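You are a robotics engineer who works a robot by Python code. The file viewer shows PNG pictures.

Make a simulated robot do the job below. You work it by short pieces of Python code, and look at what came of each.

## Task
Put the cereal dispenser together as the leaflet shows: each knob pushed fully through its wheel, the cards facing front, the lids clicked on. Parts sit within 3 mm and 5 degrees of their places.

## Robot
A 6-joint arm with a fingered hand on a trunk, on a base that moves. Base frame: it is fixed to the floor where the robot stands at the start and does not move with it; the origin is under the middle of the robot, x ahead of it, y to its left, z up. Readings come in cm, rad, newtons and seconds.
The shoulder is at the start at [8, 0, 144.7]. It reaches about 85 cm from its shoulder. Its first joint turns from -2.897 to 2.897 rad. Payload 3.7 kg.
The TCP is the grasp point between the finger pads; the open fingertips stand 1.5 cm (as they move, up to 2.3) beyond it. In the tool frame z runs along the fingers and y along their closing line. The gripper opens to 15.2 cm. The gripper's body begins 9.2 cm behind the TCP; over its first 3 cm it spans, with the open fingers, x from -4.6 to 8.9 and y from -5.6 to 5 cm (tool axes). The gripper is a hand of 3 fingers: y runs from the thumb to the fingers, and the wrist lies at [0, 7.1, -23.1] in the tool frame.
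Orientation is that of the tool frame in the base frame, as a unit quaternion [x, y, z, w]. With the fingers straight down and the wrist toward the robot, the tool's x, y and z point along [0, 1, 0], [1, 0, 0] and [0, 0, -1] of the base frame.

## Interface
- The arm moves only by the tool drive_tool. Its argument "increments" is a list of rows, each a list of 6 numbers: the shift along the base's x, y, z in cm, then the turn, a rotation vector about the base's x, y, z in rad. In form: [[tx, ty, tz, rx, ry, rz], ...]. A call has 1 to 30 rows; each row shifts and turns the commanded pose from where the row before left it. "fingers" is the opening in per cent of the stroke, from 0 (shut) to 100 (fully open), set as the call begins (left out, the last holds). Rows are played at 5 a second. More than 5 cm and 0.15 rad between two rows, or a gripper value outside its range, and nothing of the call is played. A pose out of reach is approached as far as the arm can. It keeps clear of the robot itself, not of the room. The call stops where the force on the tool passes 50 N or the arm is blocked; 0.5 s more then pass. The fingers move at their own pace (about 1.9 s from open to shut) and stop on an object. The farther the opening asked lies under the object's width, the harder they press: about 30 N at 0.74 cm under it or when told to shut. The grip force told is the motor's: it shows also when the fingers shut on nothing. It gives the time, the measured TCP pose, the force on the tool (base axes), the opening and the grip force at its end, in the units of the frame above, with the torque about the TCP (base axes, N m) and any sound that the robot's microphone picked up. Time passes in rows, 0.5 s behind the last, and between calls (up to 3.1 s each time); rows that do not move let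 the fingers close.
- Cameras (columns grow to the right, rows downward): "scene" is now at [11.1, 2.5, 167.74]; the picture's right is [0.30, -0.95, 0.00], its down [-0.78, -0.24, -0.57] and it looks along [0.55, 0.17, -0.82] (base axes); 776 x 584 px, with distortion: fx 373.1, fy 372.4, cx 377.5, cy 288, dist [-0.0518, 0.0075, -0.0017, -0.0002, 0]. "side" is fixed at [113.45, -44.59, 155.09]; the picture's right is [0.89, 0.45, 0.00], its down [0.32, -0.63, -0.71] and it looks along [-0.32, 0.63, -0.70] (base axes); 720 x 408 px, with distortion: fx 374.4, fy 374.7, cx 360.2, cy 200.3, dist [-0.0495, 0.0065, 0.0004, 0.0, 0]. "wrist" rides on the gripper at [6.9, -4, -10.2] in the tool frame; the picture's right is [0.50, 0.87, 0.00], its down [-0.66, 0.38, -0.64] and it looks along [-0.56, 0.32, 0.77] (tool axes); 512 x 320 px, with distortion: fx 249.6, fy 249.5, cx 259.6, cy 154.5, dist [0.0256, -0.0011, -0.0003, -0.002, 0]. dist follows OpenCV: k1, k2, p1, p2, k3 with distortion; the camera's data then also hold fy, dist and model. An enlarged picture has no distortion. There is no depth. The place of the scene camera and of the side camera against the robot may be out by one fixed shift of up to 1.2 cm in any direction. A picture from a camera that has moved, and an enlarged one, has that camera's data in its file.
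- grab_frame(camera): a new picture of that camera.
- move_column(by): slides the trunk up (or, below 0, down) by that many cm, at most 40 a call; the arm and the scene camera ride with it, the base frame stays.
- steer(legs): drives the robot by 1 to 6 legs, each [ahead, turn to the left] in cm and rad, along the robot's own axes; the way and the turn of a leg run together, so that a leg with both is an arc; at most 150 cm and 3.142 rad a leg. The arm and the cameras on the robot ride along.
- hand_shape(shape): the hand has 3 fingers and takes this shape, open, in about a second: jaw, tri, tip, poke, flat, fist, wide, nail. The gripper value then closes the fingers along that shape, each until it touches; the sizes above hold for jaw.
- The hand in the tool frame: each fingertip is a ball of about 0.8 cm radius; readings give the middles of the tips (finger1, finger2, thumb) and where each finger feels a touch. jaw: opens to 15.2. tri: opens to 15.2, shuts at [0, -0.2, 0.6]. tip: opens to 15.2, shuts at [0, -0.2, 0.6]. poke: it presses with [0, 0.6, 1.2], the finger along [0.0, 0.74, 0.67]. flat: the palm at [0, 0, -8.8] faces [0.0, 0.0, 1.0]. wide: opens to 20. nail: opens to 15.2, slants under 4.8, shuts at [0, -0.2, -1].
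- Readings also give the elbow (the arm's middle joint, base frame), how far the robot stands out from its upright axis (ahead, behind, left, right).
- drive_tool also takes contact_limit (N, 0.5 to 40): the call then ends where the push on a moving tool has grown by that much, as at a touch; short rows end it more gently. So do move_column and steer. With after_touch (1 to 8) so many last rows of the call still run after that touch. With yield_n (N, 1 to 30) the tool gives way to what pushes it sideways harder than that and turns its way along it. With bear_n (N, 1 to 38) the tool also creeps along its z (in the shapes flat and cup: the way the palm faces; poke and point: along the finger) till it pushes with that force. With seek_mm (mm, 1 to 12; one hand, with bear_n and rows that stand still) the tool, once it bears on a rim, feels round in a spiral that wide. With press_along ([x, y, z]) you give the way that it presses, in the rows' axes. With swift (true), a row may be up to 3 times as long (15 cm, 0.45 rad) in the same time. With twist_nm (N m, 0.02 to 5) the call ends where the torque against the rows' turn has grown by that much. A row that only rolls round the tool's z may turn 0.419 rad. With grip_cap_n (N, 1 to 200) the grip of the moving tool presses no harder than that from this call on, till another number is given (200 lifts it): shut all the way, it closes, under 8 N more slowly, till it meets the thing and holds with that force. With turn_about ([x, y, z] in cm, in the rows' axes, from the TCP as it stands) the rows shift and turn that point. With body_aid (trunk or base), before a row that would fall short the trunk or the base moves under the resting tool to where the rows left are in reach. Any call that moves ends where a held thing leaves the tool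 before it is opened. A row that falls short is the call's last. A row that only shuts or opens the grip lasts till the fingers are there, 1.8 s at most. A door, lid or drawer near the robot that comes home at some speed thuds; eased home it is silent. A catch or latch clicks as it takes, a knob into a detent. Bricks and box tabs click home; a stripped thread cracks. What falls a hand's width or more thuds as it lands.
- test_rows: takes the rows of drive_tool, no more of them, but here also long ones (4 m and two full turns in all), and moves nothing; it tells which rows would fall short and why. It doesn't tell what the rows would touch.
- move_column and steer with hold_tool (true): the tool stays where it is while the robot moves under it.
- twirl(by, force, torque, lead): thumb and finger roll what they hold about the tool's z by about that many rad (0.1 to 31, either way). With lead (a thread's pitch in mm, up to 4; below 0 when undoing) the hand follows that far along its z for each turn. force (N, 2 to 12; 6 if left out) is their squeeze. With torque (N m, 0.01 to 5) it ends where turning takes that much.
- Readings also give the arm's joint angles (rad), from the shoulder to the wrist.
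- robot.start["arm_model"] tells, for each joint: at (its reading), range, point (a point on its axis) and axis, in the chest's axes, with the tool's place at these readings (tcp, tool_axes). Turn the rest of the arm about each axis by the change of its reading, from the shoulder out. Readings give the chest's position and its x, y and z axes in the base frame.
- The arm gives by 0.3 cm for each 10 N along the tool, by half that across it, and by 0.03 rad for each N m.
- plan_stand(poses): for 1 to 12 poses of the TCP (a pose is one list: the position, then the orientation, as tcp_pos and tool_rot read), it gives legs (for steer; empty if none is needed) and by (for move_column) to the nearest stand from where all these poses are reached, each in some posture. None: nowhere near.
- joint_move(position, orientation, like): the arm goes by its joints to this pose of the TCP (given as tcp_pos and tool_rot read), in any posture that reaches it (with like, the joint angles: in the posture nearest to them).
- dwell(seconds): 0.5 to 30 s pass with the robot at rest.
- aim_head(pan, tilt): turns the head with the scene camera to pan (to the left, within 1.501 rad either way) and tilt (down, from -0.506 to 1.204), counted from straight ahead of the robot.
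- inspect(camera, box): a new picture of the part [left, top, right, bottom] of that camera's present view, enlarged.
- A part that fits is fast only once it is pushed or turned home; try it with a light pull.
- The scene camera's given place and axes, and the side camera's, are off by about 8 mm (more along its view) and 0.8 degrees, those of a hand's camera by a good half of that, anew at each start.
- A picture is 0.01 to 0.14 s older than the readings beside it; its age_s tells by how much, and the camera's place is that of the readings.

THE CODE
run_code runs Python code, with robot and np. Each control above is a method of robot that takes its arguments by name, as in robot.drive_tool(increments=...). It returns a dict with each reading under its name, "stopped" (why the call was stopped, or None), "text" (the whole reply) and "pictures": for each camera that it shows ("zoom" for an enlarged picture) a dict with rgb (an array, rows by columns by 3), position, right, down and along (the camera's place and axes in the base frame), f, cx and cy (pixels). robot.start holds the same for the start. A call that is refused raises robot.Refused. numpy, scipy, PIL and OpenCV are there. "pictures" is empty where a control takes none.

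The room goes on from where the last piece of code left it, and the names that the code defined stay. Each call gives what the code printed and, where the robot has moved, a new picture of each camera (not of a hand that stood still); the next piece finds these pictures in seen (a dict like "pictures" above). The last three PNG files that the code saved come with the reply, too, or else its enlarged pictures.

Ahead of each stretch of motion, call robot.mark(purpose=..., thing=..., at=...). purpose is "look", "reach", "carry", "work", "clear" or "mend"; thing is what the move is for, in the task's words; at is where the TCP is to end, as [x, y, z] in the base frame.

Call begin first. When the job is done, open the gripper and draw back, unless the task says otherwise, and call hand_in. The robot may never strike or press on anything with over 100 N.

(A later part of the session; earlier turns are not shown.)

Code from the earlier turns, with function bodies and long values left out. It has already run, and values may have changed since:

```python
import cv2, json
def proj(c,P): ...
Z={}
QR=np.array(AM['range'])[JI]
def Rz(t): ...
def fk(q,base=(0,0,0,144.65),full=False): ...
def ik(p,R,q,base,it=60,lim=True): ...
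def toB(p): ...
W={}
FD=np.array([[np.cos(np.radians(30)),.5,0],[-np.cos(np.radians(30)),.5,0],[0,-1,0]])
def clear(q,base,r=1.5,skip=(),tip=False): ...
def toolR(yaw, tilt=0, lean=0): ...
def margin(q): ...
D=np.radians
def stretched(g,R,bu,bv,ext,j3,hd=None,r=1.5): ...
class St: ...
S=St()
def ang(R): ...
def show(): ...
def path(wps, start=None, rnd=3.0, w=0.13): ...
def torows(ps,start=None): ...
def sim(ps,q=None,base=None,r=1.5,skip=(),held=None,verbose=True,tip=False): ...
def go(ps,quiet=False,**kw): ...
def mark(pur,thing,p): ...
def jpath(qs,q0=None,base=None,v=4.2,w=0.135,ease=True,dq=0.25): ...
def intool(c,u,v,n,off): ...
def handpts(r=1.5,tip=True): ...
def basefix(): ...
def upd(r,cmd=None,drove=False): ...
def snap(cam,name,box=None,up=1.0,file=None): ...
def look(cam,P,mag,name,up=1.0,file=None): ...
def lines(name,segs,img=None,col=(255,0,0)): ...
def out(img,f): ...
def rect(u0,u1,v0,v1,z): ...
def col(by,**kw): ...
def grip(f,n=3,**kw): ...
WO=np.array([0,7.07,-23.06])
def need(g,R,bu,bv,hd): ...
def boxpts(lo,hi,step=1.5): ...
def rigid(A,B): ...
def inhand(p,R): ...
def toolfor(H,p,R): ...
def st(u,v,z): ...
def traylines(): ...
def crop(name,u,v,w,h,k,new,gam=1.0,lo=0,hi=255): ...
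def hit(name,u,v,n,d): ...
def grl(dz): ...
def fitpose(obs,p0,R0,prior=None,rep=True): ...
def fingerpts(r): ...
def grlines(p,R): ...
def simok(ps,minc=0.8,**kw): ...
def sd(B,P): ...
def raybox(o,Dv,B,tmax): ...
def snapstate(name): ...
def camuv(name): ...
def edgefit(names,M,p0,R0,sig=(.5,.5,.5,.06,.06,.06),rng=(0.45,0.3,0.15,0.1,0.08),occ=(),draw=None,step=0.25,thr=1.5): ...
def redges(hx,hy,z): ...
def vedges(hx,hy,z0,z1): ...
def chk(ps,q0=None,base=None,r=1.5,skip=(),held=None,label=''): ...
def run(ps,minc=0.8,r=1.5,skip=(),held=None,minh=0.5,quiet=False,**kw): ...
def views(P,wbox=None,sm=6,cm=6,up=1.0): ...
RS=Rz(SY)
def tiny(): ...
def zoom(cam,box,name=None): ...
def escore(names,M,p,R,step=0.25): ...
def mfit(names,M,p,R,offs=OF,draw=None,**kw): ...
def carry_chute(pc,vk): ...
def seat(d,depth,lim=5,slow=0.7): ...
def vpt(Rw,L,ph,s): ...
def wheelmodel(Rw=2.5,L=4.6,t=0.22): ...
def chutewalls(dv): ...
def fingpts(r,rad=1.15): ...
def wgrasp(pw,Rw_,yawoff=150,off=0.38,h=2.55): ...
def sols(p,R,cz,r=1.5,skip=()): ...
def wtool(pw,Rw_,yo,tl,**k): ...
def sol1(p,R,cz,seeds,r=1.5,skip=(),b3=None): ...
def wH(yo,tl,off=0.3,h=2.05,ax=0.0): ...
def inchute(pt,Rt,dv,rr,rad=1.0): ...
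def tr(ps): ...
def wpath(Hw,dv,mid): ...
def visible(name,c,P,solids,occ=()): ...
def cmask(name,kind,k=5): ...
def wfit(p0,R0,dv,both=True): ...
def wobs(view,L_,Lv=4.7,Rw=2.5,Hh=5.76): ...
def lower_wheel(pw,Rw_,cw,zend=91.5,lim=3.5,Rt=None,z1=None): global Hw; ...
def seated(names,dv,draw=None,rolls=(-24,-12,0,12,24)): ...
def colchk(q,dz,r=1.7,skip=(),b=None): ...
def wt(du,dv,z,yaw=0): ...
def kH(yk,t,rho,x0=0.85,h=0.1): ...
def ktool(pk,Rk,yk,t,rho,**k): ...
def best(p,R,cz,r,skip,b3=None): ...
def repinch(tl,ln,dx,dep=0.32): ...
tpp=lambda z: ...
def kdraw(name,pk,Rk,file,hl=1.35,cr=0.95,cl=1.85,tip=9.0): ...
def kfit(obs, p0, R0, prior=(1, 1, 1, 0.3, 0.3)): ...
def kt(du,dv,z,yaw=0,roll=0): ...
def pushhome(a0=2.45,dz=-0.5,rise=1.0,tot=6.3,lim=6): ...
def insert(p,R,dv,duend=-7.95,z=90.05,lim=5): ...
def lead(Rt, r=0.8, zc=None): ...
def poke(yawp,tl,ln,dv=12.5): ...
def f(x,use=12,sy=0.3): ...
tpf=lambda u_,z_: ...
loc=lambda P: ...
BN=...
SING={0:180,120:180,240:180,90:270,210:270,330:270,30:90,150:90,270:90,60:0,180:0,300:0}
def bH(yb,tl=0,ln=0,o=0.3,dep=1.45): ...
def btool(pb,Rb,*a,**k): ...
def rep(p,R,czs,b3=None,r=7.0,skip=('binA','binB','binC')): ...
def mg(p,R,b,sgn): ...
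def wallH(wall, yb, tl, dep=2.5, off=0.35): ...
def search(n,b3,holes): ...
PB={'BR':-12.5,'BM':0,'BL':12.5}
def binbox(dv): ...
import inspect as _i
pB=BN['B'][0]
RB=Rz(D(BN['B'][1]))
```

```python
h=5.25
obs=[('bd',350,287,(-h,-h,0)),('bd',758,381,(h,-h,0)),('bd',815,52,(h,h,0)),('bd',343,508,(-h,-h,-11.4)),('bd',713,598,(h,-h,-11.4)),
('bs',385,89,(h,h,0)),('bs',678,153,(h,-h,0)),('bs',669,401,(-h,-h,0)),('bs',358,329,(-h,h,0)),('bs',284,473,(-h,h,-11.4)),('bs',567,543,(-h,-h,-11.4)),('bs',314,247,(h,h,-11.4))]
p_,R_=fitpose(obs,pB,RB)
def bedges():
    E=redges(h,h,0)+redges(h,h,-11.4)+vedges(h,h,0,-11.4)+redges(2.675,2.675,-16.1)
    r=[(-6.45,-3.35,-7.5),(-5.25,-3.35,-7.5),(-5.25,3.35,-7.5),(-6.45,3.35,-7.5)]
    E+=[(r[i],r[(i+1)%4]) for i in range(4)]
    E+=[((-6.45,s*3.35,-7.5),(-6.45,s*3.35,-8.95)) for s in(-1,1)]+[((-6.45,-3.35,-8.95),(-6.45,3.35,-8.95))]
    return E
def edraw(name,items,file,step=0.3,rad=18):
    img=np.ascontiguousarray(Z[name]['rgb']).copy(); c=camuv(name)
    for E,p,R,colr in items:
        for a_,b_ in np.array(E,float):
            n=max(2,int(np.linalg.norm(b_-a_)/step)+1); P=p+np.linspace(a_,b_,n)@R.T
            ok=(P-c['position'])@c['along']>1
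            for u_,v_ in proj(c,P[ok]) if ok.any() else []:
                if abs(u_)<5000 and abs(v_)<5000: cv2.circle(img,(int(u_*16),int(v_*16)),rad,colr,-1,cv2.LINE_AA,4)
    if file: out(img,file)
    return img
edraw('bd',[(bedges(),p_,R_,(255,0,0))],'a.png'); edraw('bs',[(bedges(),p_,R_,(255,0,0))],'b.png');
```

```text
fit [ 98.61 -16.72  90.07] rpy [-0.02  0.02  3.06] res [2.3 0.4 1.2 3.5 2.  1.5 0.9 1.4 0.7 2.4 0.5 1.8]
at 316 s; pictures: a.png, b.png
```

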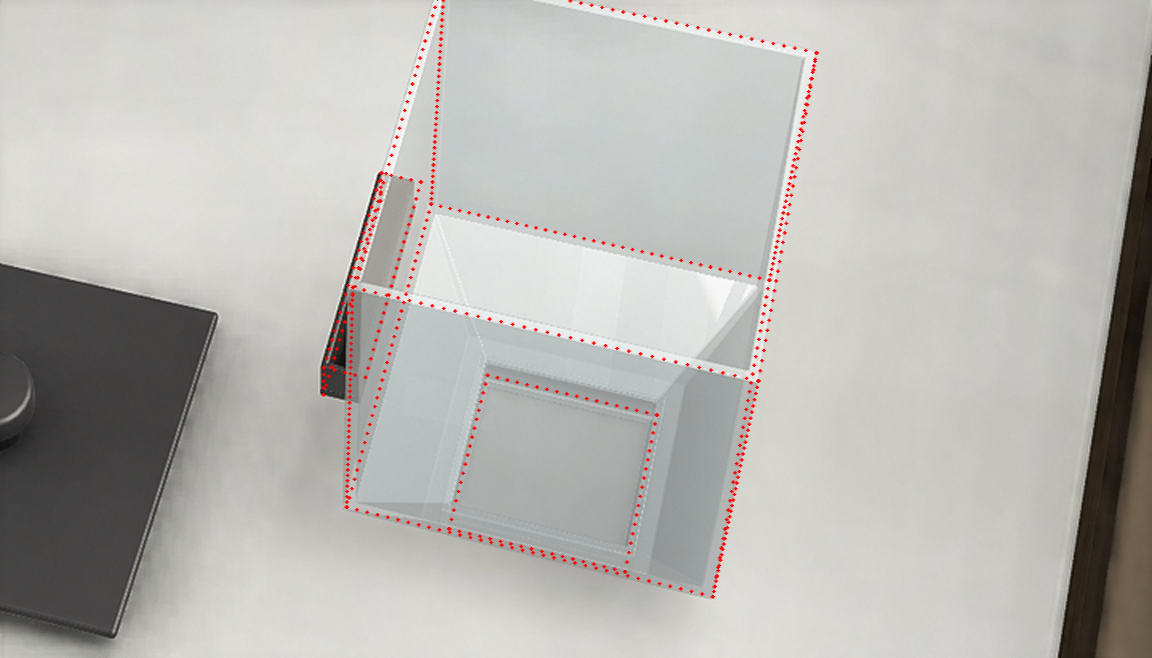

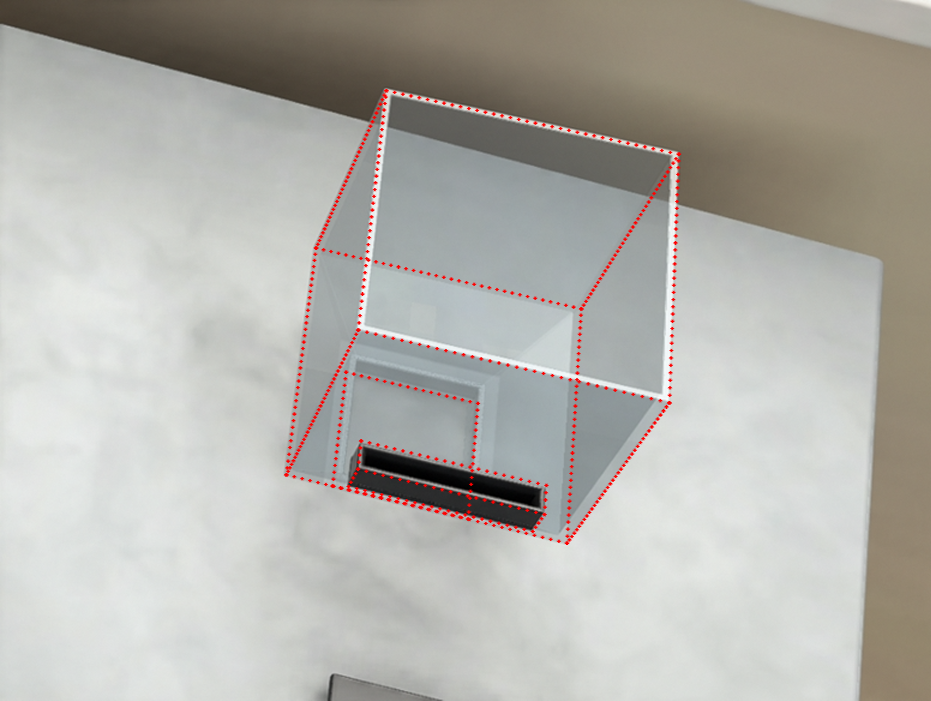

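```python
BN['B']=(np.array([98.61,-16.72,90.1]),3.1)
print(QR, WO)
for j3 in (0.07,0.15,0.25,0.35,0.43,0.6):
    p,R,P,A=fk(np.array([0,.9,j3,0,-1,0]),(0,0,0,144.65),True); print(j3,np.linalg.norm(P[4]-[8,0,144.65]),np.linalg.norm(p+R@WO-[8,0,144.65]))
print(FD)
print(robot.start['arm_model'])
```

```text
[[-2.86  2.86]
 [-1.15  2.16]
 [ 0.03  2.57]
 [-2.86  2.86]
 [-2.01  0.96]
 [-3.    3.  ]] [  0.     7.07 -23.06]
0.07 60.50092570015009 60.50096480229164
0.15 60.65044978830683 60.65048761297263
0.25 60.703217499590195 60.70325361945979
0.35 60.60683255603783 60.60686685541639
0.43 60.422491700005466 60.422524462815566
0.6 59.715952589781786 59.715981862548595
[[ 0.87  0.5   0.  ]
 [-0.87  0.5   0.  ]
 [ 0.   -1.    0.  ]]
{'at': [0.20193, 0.86132, 0.0, 0.46461, -0.14294, -2.0101, -0.21677], 'range': [[-2.86234, 2.86234], [-1.15192, 2.16421], [0.0, 0.0], [0.03491, 2.56563], [-2.86234, 2.86234], [-2.00713, 0.95993], [-3.00197, 3.00197]], 'point': [[7.99, 0.01, 9.83], [7.99, 0.01, 0.01], [15.6, -1.55, -6.66], [35.6, -5.65, -19.57], [42.73, -7.11, -25.0], [59.64, -10.57, -29.31], [55.14, -10.57, -34.67]], 'axis': [[0.0, 0.0, -1.0], [-0.2006, -0.9797, 0.0], [0.0, 0.0, 0.0], [-0.2006, -0.9797, 0.0], [0.9505, -0.1946, -0.2424], [-0.1647, -0.9766, 0.1382], [-0.6428, 0.0, -0.7661]], 'slides': [False, False, False, False, False, False, False], 'tcp': [52.57, -10.57, -52.37], 'tool_axes': [[0.0, 1.0, 0.0], [1.0, 0.0, 0.0], [0.0, 0.0, -1.0]]}
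at 316 s; pictures: none, as the robot has not moved
```

```python
W0=dict(W)
for k in('binA','binB','binC'): W.pop(k)
for k,dv in PB.items(): W[k]=binbox(dv)
CV={'y':42.0,'g':49.7,'p':57.5}
res={}
for cn,cv_ in CV.items():
  for yaw in(120,240,180):
    for tl in(20,24,28):
      bs=None
      for ln in (0,):
        R=toolR(D(yaw),D(tl),D(ln)); g=np.array([109.4,cv_,78.1])-0.6*R[:,2]
        for bv in(40,44,48,52,56,60):
            for q,b in stretched(g,R,30.5,bv,60.5,0.07):
                if q[2]>0.25: continue
                c=clear(q,b,2.2,('cards',),False)
                if bs is None or c[0]>bs[0][0]: bs=(c,bv,round(b[3],1),np.round(q,2),round(margin(np.r_[q[:2],1,q[3:]]),2))
      print(cn,yaw,tl,bs)
W.clear(); W.update(W0)
```

```text
y 120 20 ((0.78, 'leaf'), 48, np.float64(110.2), array([-0.  ,  1.36,  0.07, -0.82, -0.87, -1.61]), 0.81)
y 120 24 ((1.53, 'leaf'), 48, np.float64(115.3), array([-0.  ,  1.25,  0.07, -0.94, -0.76, -1.43]), 0.91)
y 120 28 ((1.43, 'leaf'), 48, np.float64(118.5), array([-0.  ,  1.18,  0.07, -1.08, -0.68, -1.25]), 0.97)
y 240 20 ((-6.07, 'BL'), 44, np.float64(107.0), array([ 0.07,  1.41,  0.07,  0.84, -1.  ,  1.56]), 0.75)
y 240 24 ((-5.13, 'BL'), 52, np.float64(105.6), array([ 0.14,  1.42,  0.07,  0.92, -1.06,  1.41]), 0.75)
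y 240 28 ((-5.18, 'BL'), 52, np.float64(111.9), array([ 0.14,  1.3 ,  0.07,  1.04, -0.96,  1.22]), 0.87)
y 180 20 ((-2.52, 'BL'), 40, np.float64(120.3), array([-0.02,  1.16,  0.07, -0.16, -0.19, -2.97]), 0.03)
y 180 24 ((-1.83, 'BL'), 52, np.float64(120.6), array([ 0.09,  1.14,  0.07,  1.02, -0.18,  2.06]), 0.95)
y 180 28 ((-1.9, 'BL'), 60, np.float64(118.0), array([ 0.16,  1.16,  0.07,  1.36, -0.29,  1.67]), 0.97)
g 120 20 ((0.78, 'leaf'), 56, np.float64(110.2), array([ 0.  ,  1.36,  0.07, -0.82, -0.87, -1.62]), 0.81)
g 120 24 ((1.53, 'leaf'), 56, np.float64(115.3), array([ 0.  ,  1.25,  0.07, -0.94, -0.76, -1.43]), 0.91)
g 120 28 ((1.43, 'leaf'), 56, np.float64(118.5), array([ 0.  ,  1.18,  0.07, -1.08, -0.68, -1.25]), 0.97)
g 240 20 ((-0.15, 'BL'), 48, np.float64(109.3), array([ 0.04,  1.37,  0.07,  0.84, -0.93,  1.57]), 0.79)
g 240 24 ((-0.11, 'BL'), 52, np.float64(113.3), array([ 0.07,  1.29,  0.07,  0.96, -0.89,  1.36]), 0.87)
g 240 28 ((-0.6, 'BL'), 48, np.float64(118.1), array([ 0.04,  1.19,  0.07,  1.09, -0.75,  1.21]), 0.97)
g 180 20 ((0.71, 'sill'), 40, np.float64(118.4), array([-0.09,  1.2 ,  0.07, -0.57, -0.26, -2.51]), 0.49)
g 180 24 ((1.15, 'sill'), 40, np.float64(120.7), array([-0.09,  1.14,  0.07, -1.02, -0.17, -2.06]), 0.94)
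g 180 28 ((1.41, 'leaf'), 48, np.float64(123.8), array([-0.02,  1.06,  0.07, -2.7 , -0.07, -0.43]), 0.16)
p 120 20 ((0.57, 'leaf'), 60, np.float64(109.6), array([-0.03,  1.37,  0.07, -0.83, -0.92, -1.57]), 0.8)
p 120 24 ((1.45, 'leaf'), 60, np.float64(115.0), array([-0.03,  1.26,  0.07, -0.96, -0.81, -1.39]), 0.9)
p 120 28 ((1.34, 'leaf'), 60, np.float64(118.2), array([-0.03,  1.19,  0.07, -1.09, -0.74, -1.22]), 0.97)
p 240 20 ((0.77, 'leaf'), 52, np.float64(110.1), array([ 0.01,  1.36,  0.07,  0.82, -0.88,  1.61]), 0.81)
p 240 24 ((1.53, 'leaf'), 52, np.float64(115.3), array([ 0.01,  1.26,  0.07,  0.95, -0.77,  1.42]), 0.91)
p 240 28 ((1.43, 'leaf'), 52, np.float64(118.5), array([ 0.01,  1.18,  0.07,  1.08, -0.69,  1.24]), 0.97)
p 180 20 ((0.71, 'sill'), 48, np.float64(118.5), array([-0.08,  1.19,  0.07, -0.56, -0.26, -2.52]), 0.48)
p 180 24 ((1.15, 'sill'), 48, np.float64(120.8), array([-0.09,  1.13,  0.07, -1.02, -0.17, -2.06]), 0.94)
p 180 28 ((1.42, 'leaf'), 56, np.float64(123.8), array([-0.01,  1.06,  0.07, -2.75, -0.06, -0.38]), 0.11)
at 316 s; pictures: none, as the robot has not moved
```

```python
pB,yB=BN['B']; RB=Rz(D(yB))
gp,gR=btool(pB,RB,150,8,0); print(gp)
up=S.cp-7.5*S.cR[:,2]
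ps=path([(up,S.cR,3.0),(np.array([91,5,99.8]),toolR(D(135),D(9),D(3)),4.6),(gp+[0,0,6.7],gR,4.6)],rnd=3.5)
q=chk(ps,r=8.4); chk(ps,r=6.8)
for i,(p,R) in enumerate(ps[:4]):
    qq,_=ik(p,R,S.q,S.base); print(i,p,clear(qq,S.base,8.4,(),True),clear(qq,S.base,6.8,(),True))
print(tr(ps))
print(colchk(q,-6.7,8.4))
b=tuple(S.base[:3])+(S.base[3]-6.7,)
print(ik(gp,gR,q,b))
```

```text
[ 98.54 -17.02  89.24]
 rows 13 bad [] margin 0.24 jump 0.21 clear (0.66, 'P3', 0)  q [ 0.26  0.78  0.65 -0.21 -0.63 -2.76]
 rows 13 bad [] margin 0.24 jump 0.21 clear (1.31, 'Km', 0)  q [ 0.26  0.78  0.65 -0.21 -0.63 -2.76]
0 [86.26 22.4  93.07] (0.66, 'P3') (1.31, 'Km')
1 [85.81 22.06 95.88] (0.67, 'P3') (1.91, 'P3')
2 [85.7  21.13 98.05] (2.2, 'P3') (2.69, 'P3')
3 [86.56 18.01 99.19] (3.51, 'P3') (3.52, 'P3')
every row is in reach
(0.51, 'binB', np.float64(-6.7))
(array([ 0.26,  0.78,  0.65, -0.21, -0.63, -2.76]), True)
at 316 s; pictures: scene, wrist, side
```

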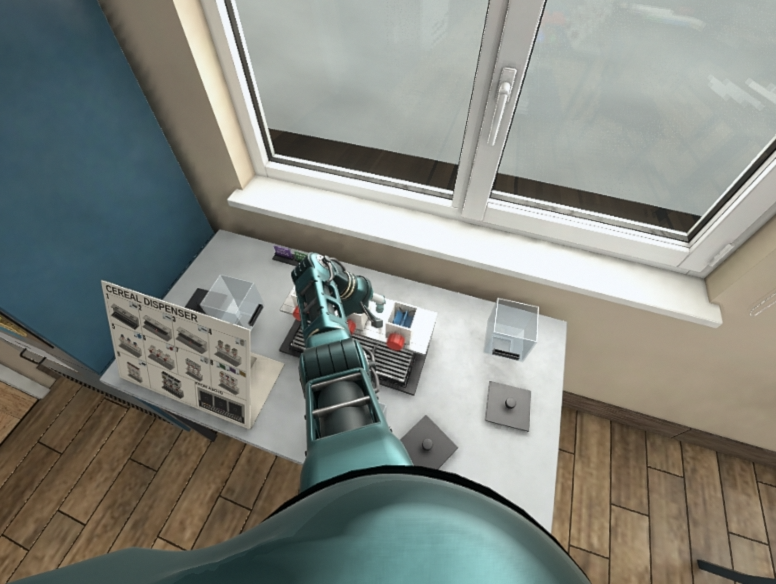

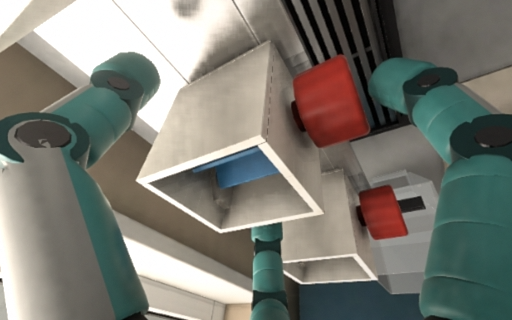

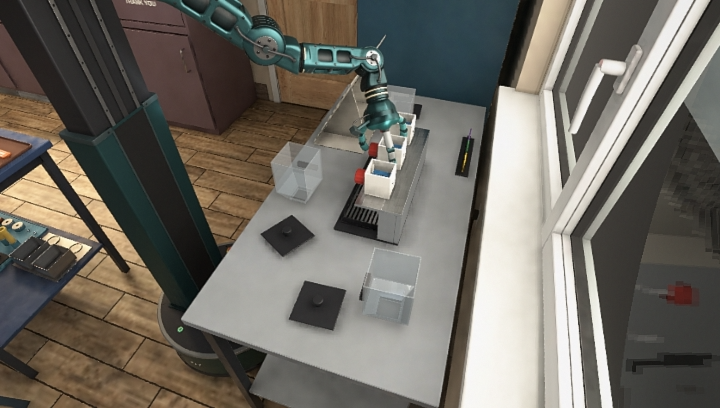

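```python
for yb in (150,120):
  for tl in (0,4,8):
    gp,gR=btool(pB,RB,yb,tl,0)
    o=[]
    for cz in (136,138,140,142):
        o.append(round(mg(gp,gR,tuple(S.base[:3])+(cz,),-1),2))
    o2=[]
    for dz in (0,2,4):
        pp,pR=btool(st(0,0,109.1+dz),RS,yb,tl,0); o2.append(round(mg(pp,pR,tuple(S.base[:3])+(147.5,),-1),2))
    print(yb,tl,o,o2)
for d_ in ([0,0,7.5],[-0.6,0,7.5],[-0.6,0.3,7.5]):
    ps=path([(S.cp+d_,S.cR,1.0)]); chk(ps,r=8.4); chk(ps,r=6.8)
```

```text
150 0 [0.22, -1, -1, -1] [0.44, 0.39, 0.34]
150 4 [0.2, 0.23, -1, -1] [0.46, 0.41, 0.37]
150 8 [0.19, 0.21, 0.24, -1] [0.49, 0.44, 0.39]
120 0 [-1, -1, -1, -1] [0.26, 0.21, 0.16]
120 4 [-1, -1, -1, -1] [0.25, 0.2, 0.16]
120 8 [0.63, -1, -1, -1] [0.25, 0.21, 0.17]
 rows 9 bad [] margin 0.41 jump 0.06 clear (0.84, 'P3', 0)  q [-0.58  0.64  1.08 -0.68 -1.59 -1.47]
 rows 9 bad [] margin 0.41 jump 0.06 clear (1.09, 'Km', 0)  q [-0.58  0.64  1.08 -0.68 -1.59 -1.47]
 rows 9 bad [] margin 0.40 jump 0.07 clear (0.84, 'P3', 0)  q [-0.58  0.62  1.12 -0.69 -1.61 -1.48]
 rows 9 bad [] margin 0.40 jump 0.07 clear (1.12, 'Km', 0)  q [-0.58  0.62  1.12 -0.69 -1.61 -1.48]
 rows 9 bad [] margin 0.40 jump 0.07 clear (0.86, 'P3', 0)  q [-0.59  0.63  1.1  -0.69 -1.61 -1.47]
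 rows 9 bad [] margin 0.40 jump 0.07 clear (1.12, 'Km', 0)  q [-0.59  0.63  1.1  -0.69 -1.61 -1.47]
at 316 s; pictures: none, as the robot has not moved
```

```python
gp,gR=btool(pB,RB,150,0,0); print(gp)
ps=path([(S.cp+[-0.4,0.3,8.6],S.cR,3.0),(np.array([91,5,100.5]),toolR(D(135),D(4),D(3)),4.6),(gp+[0,0,10.7],gR,4.6)],rnd=2.5)
q=chk(ps,r=8.4); print(colchk(q,-10.7,8.4))
mark('reach','bin for the middle chute',gp)
run(ps,r=8.4,minc=0.7,fingers=100);
```

```text
[ 98.63 -17.02  89.25]
 rows 13 bad [] margin 0.22 jump 0.22 clear (0.89, 'P3', 0)  q [ 0.24  0.93  0.55 -0.23 -0.81 -2.78]
(0.36, 'binB', np.float64(-10.7))
 rows 13 bad [] margin 0.22 jump 0.22 clear (0.89, 'P3', 0)  q [ 0.24  0.93  0.55 -0.23 -0.81 -2.78]
stop: None | p [ 98.44 -16.95  99.95] ang [152.77  -0.02  -0.11] F [ 0.08 -0.11  0.6 ] M [-0.01  0.   -0.01] w 15.14 g 0.1 
   q [ 0.24  0.91  0.58 -0.23 -0.83 -2.78] base [ 30.47  -2.36   0.03 146.71] cmd [ 98.63 -17.02  99.95]
   fingertips: [[7.37, 4.23, 0.62], [-7.3, 4.22, 0.63], [-0.02, -8.43, 0.61]] | joints allow a turn about the tool's z of: [0.349, 0.0]
at 319 s; pictures: scene, wrist, side
```

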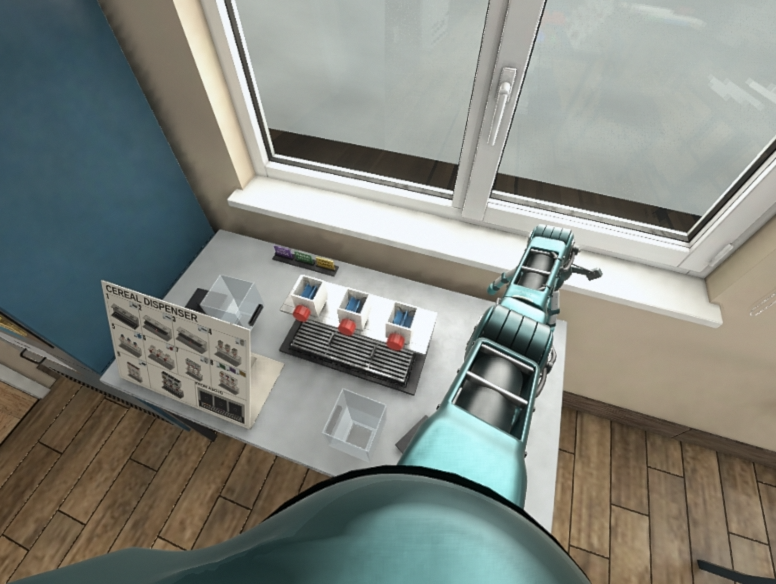

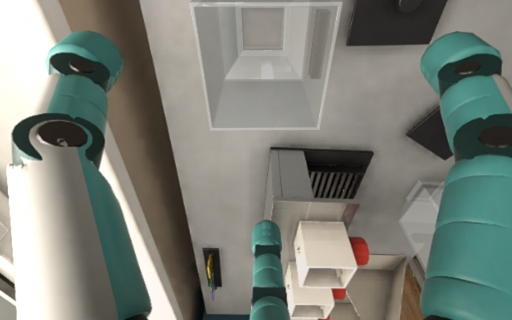

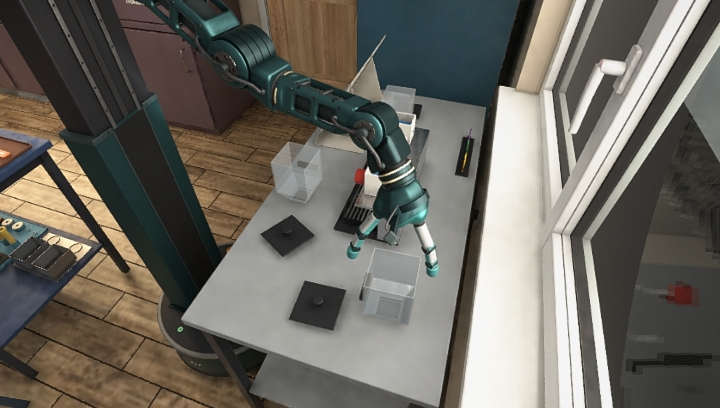

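```python
snap('wrist','w1',up=2.0); edraw('w1',[(bedges(),pB,RB,(255,0,0))],'a.png')
look('scene',st(0,0,92),6,'s1',1.6)
Ech=redges(3.35,3.15,0)+redges(3.0,2.8,0)
edraw('s1',[(Ech,st(0,dv,94.13),RS,(255,0,0)) for dv in(-12.5,0,12.5)],'b.png',step=0.5,rad=14);
out(Z['s1']['rgb'],'c.png')
```

```text
at 319 s; pictures: a.png, b.png, c.png
```

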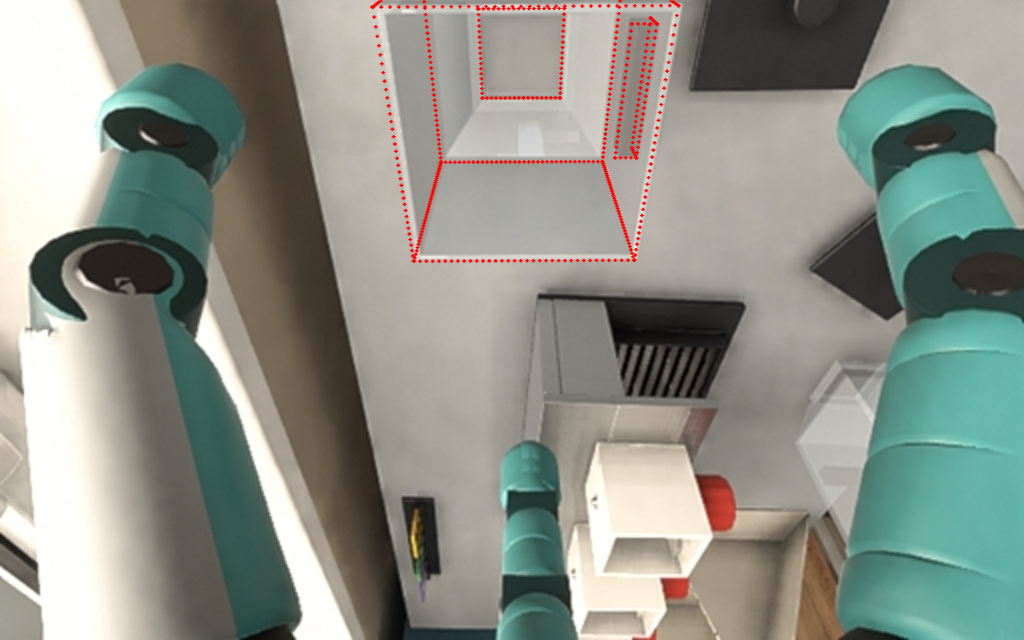

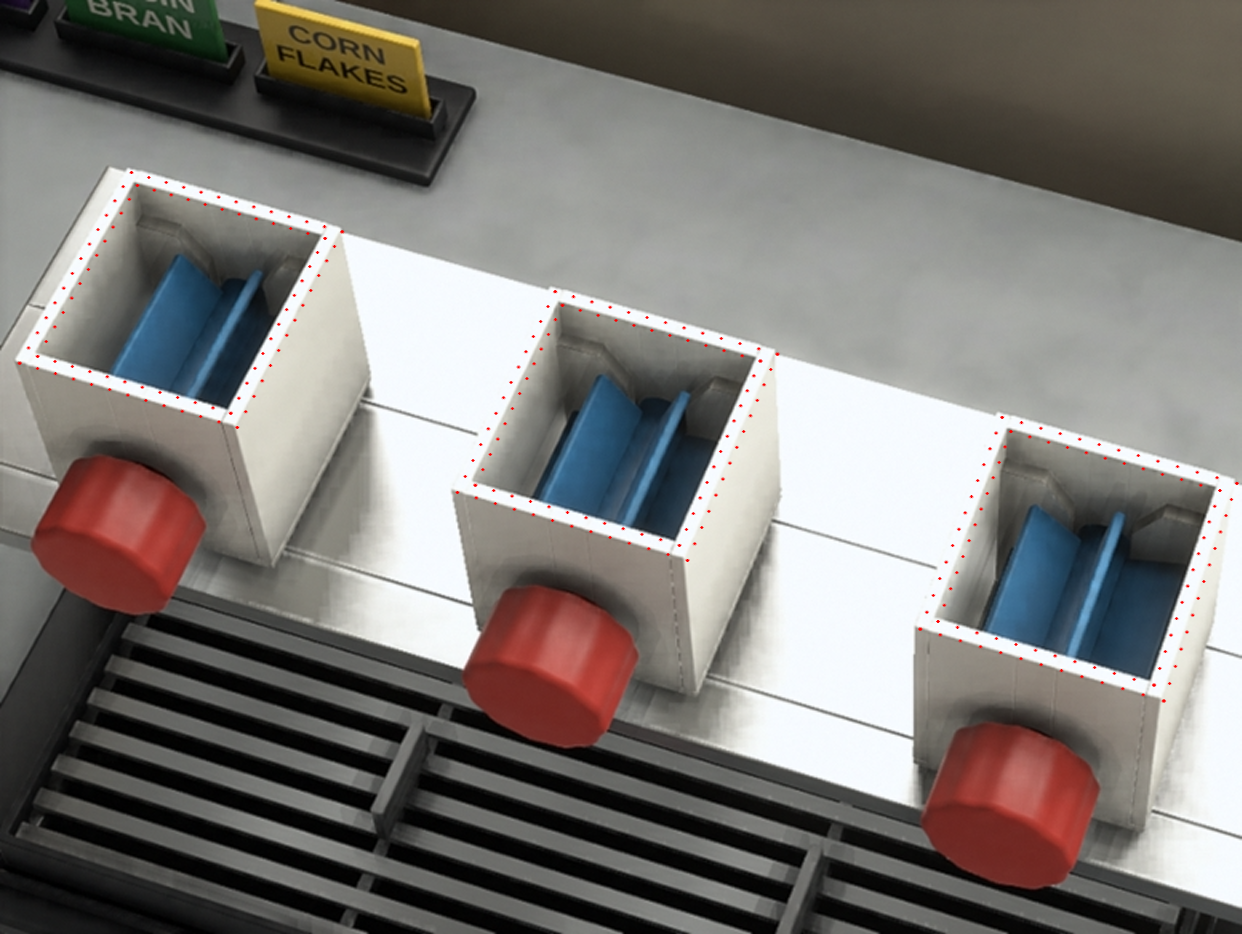

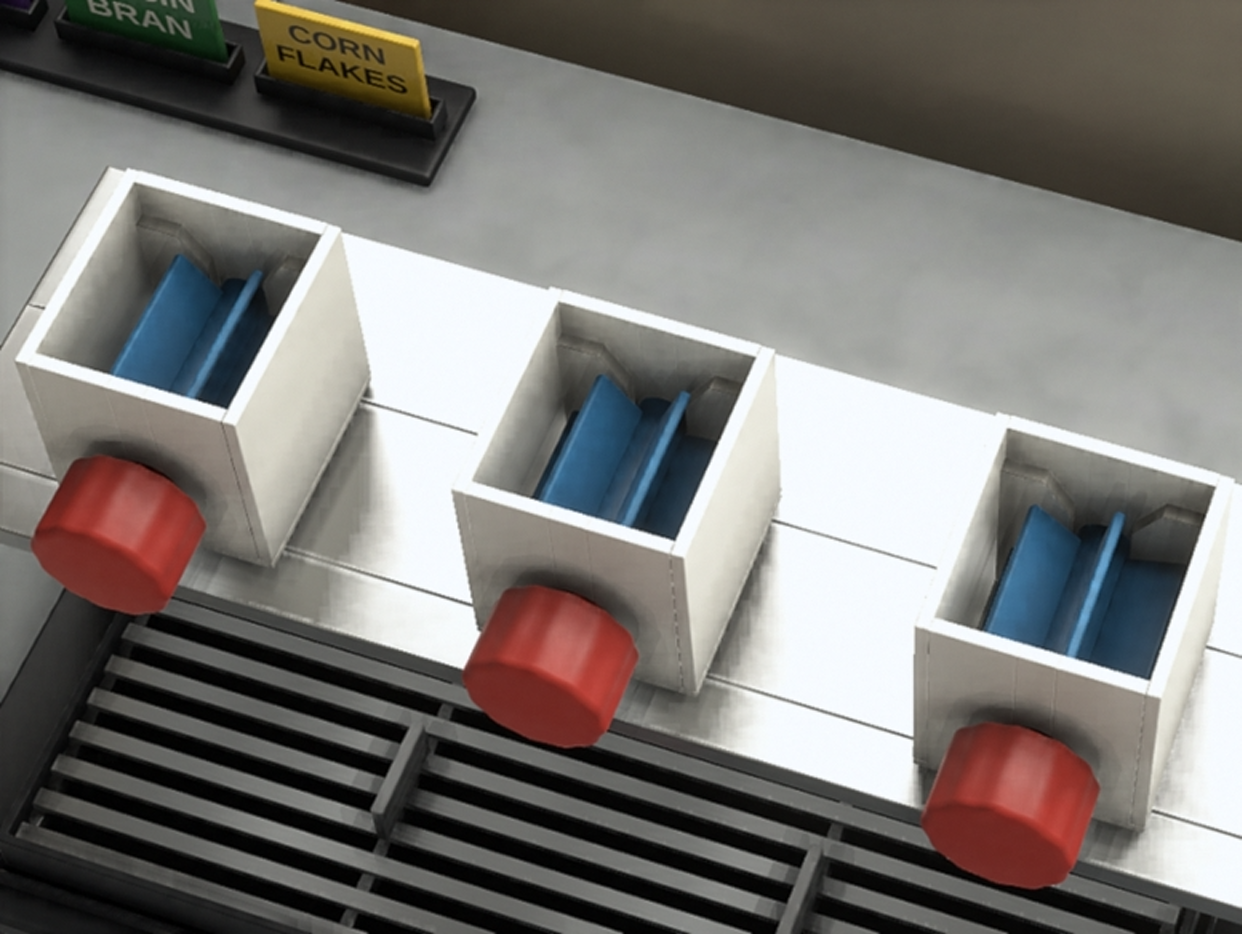

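```python
look('scene',[109.4,49.7,77],6,'cs_r',1.6); look('side',[109.4,49.7,77],6,'cd_r',1.6); Z['cw_r']=Z['w1']
col(-10.7)
snap('wrist','w1',up=2.0); edraw('w1',[(bedges(),pB,RB,(255,0,0))],'a.png')
look('side',pB-[0,0,3],4,'bd',1.4,'b.png');
```

```text
stop: None | p [ 98.37 -16.88  89.12] ang [152.78   0.01  -0.13] F [-0.49  0.08 -0.3 ] M [-0.02  0.    0.02] w 15.14 g 0.1 
   q [ 0.24  0.9   0.61 -0.23 -0.84 -2.79] base [ 30.47  -2.36   0.03 135.74] cmd [ 98.63 -17.02  89.25]
   fingertips: [[7.37, 4.23, 0.62], [-7.3, 4.22, 0.63], [-0.02, -8.43, 0.61]]
at 321 s; pictures: scene, wrist, side, a.png, b.png
```

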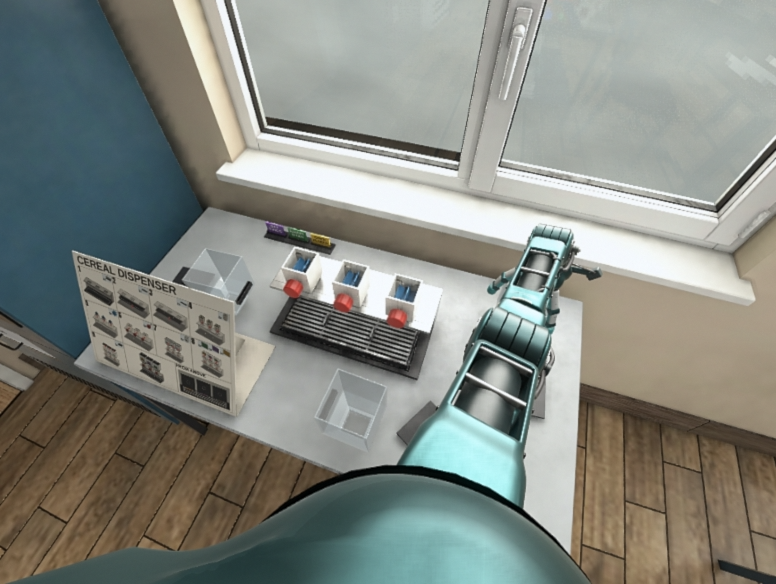

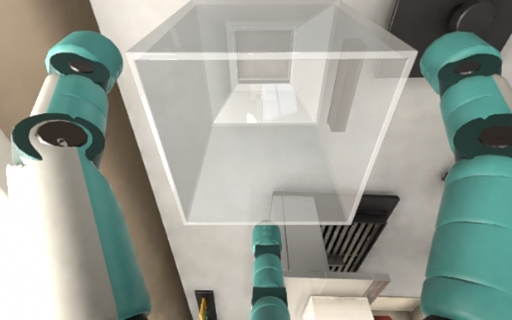

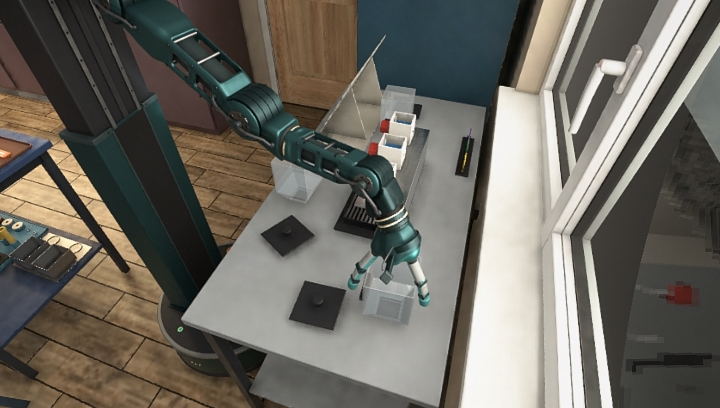

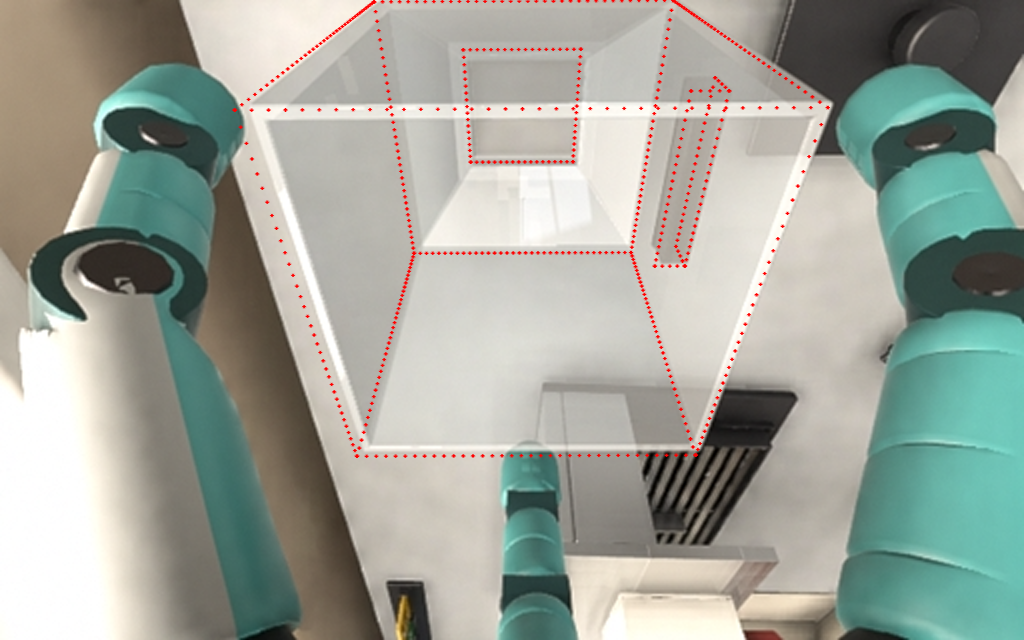

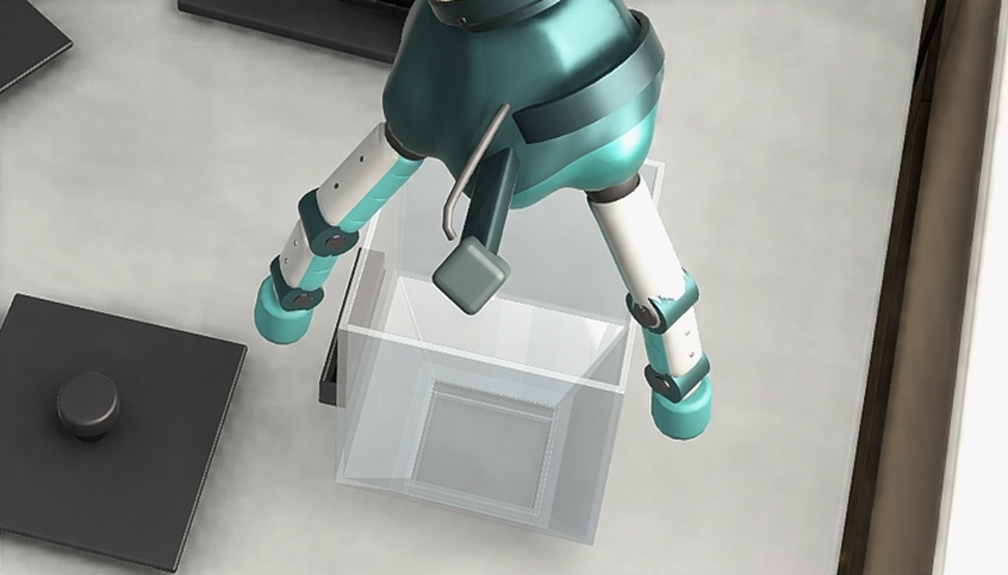

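```python
r=grip(0,4,grip_cap_n=20); print([l for l in r['text'].split('\n') if 'touch' in l or 'sound' in l])
snap('wrist','w1',up=2.0); edraw('w1',[(bedges(),pB,RB,(255,0,0))],'a.png')
look('side',pB-[0,0,3],4,'bd',1.4); edraw('bd',[(bedges(),pB,RB,(255,0,0))],'b.png');
```

```text
stop: None | p [ 98.37 -16.85  89.08] ang [152.71  -0.03  -0.08] F [ 0.14  0.89 -0.3 ] M [0.04 0.05 0.01] w 11.06 g 20.3 
   q [ 0.24  0.9   0.6  -0.23 -0.84 -2.78] base [ 30.47  -2.36   0.03 135.74] cmd [ 98.63 -17.02  89.25]
   mean force: [0.12, 0.25, 0.18] | fingertips: [[5.8, 3.28, 0.68], [-4.92, 2.9, 0.56], [0.01, -6.88, 0.64]] | touch: [[5.46, 2.87, 0.72], [-4.49, 2.57, 0.64], [0.36, -6.3, 0.15]] | joints allow a turn about the tool's z of: [0.349, 0.0]
['touch: [[5.46, 2.87, 0.72], [-4.49, 2.57, 0.64], [0.36, -6.3, 0.15]]']
at 323 s; pictures: scene, wrist, side, a.png, b.png
```

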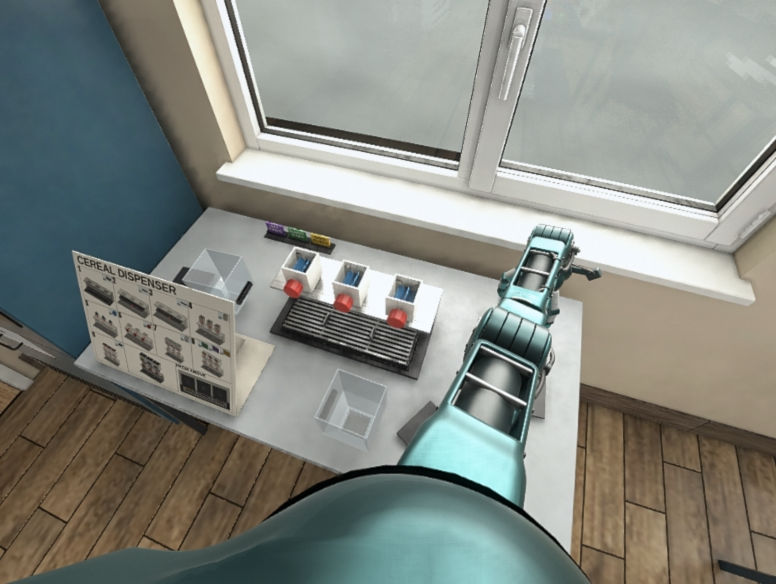

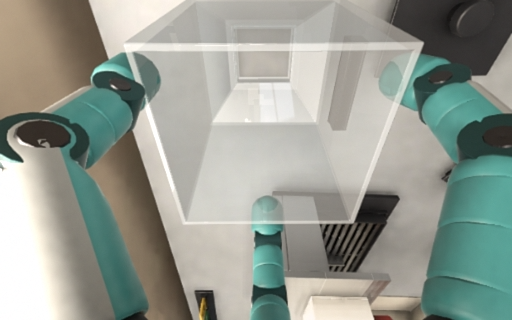

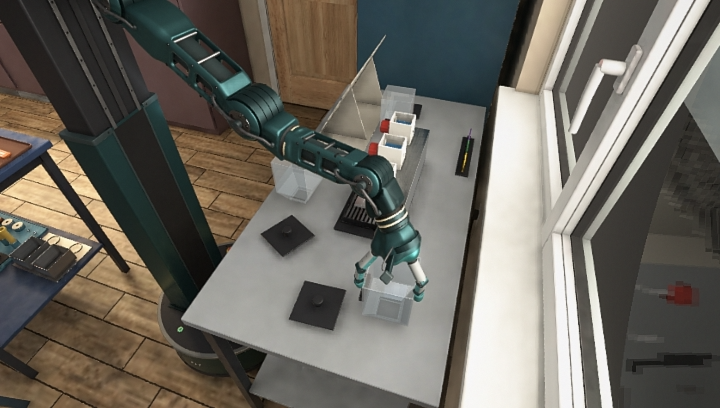

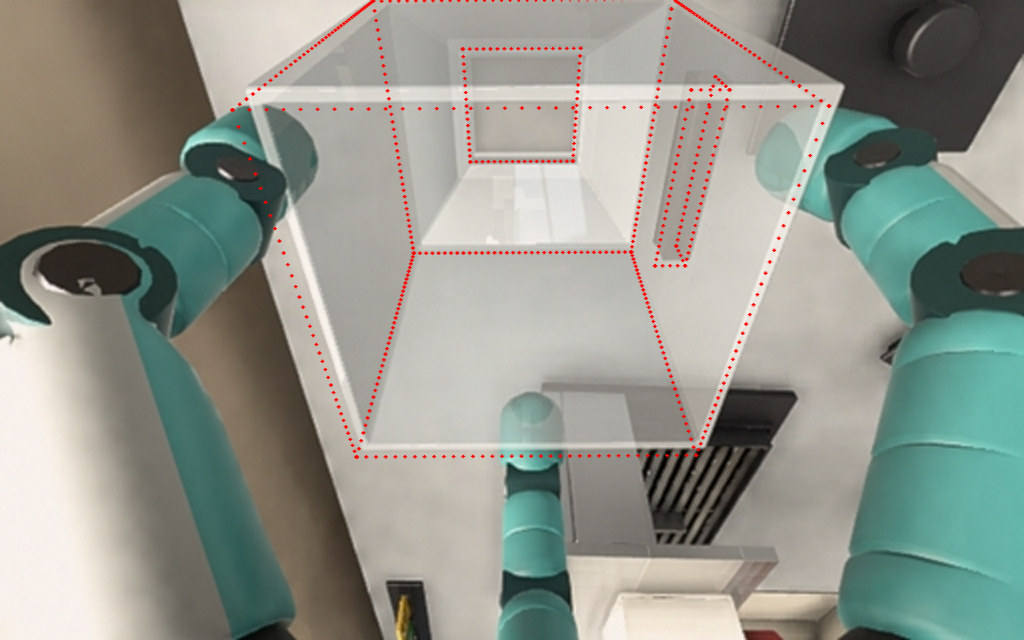

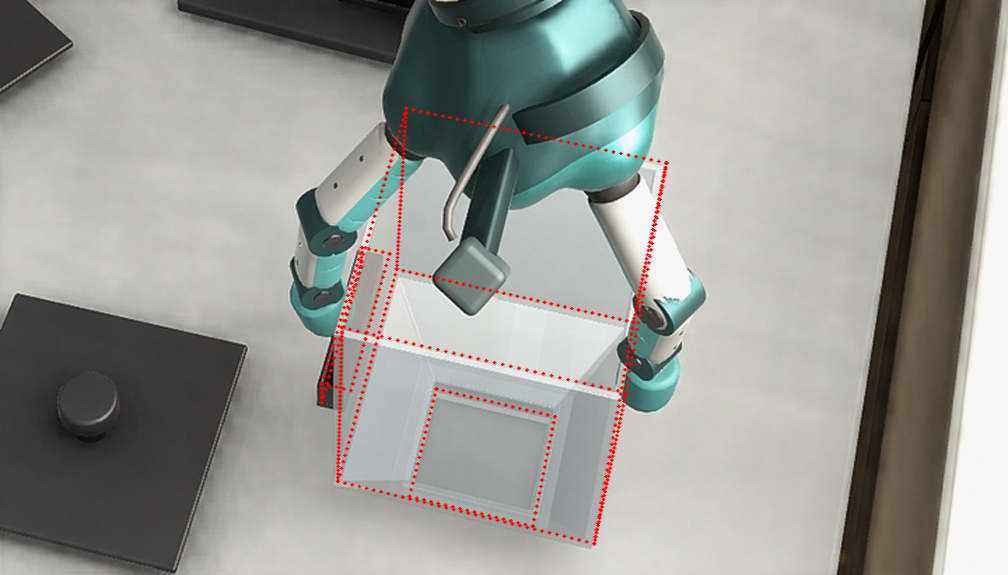

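```python
W.pop('binB')
mark('carry','bin for the middle chute',st(0,0,108.25))
r=col(11.6)
snap('wrist','w1',up=2.5,file='a.png')
look('side',S.p-[0,0,7],4,'bd',1.6,'b.png');
```

```text
stop: None | p [ 98.35 -17.03 100.67] ang [152.71  -0.03  -0.08] F [ 0.41  0.03 -3.4 ] M [ 0.03 -0.01 -0.02] w 11.06 g 20.2 
   q [ 0.24  0.9   0.6  -0.23 -0.84 -2.78] base [ 30.47  -2.36   0.03 147.45] cmd [ 98.63 -17.02 100.85]
   fingertips: [[5.8, 3.28, 0.68], [-4.87, 2.79, 0.58], [0.01, -6.88, 0.64]] | touch: [[5.47, 2.92, 0.71], [-4.49, 2.59, 0.59], [0.27, -6.36, 0.06]]
at 325 s; pictures: scene, wrist, side, a.png, b.png
```

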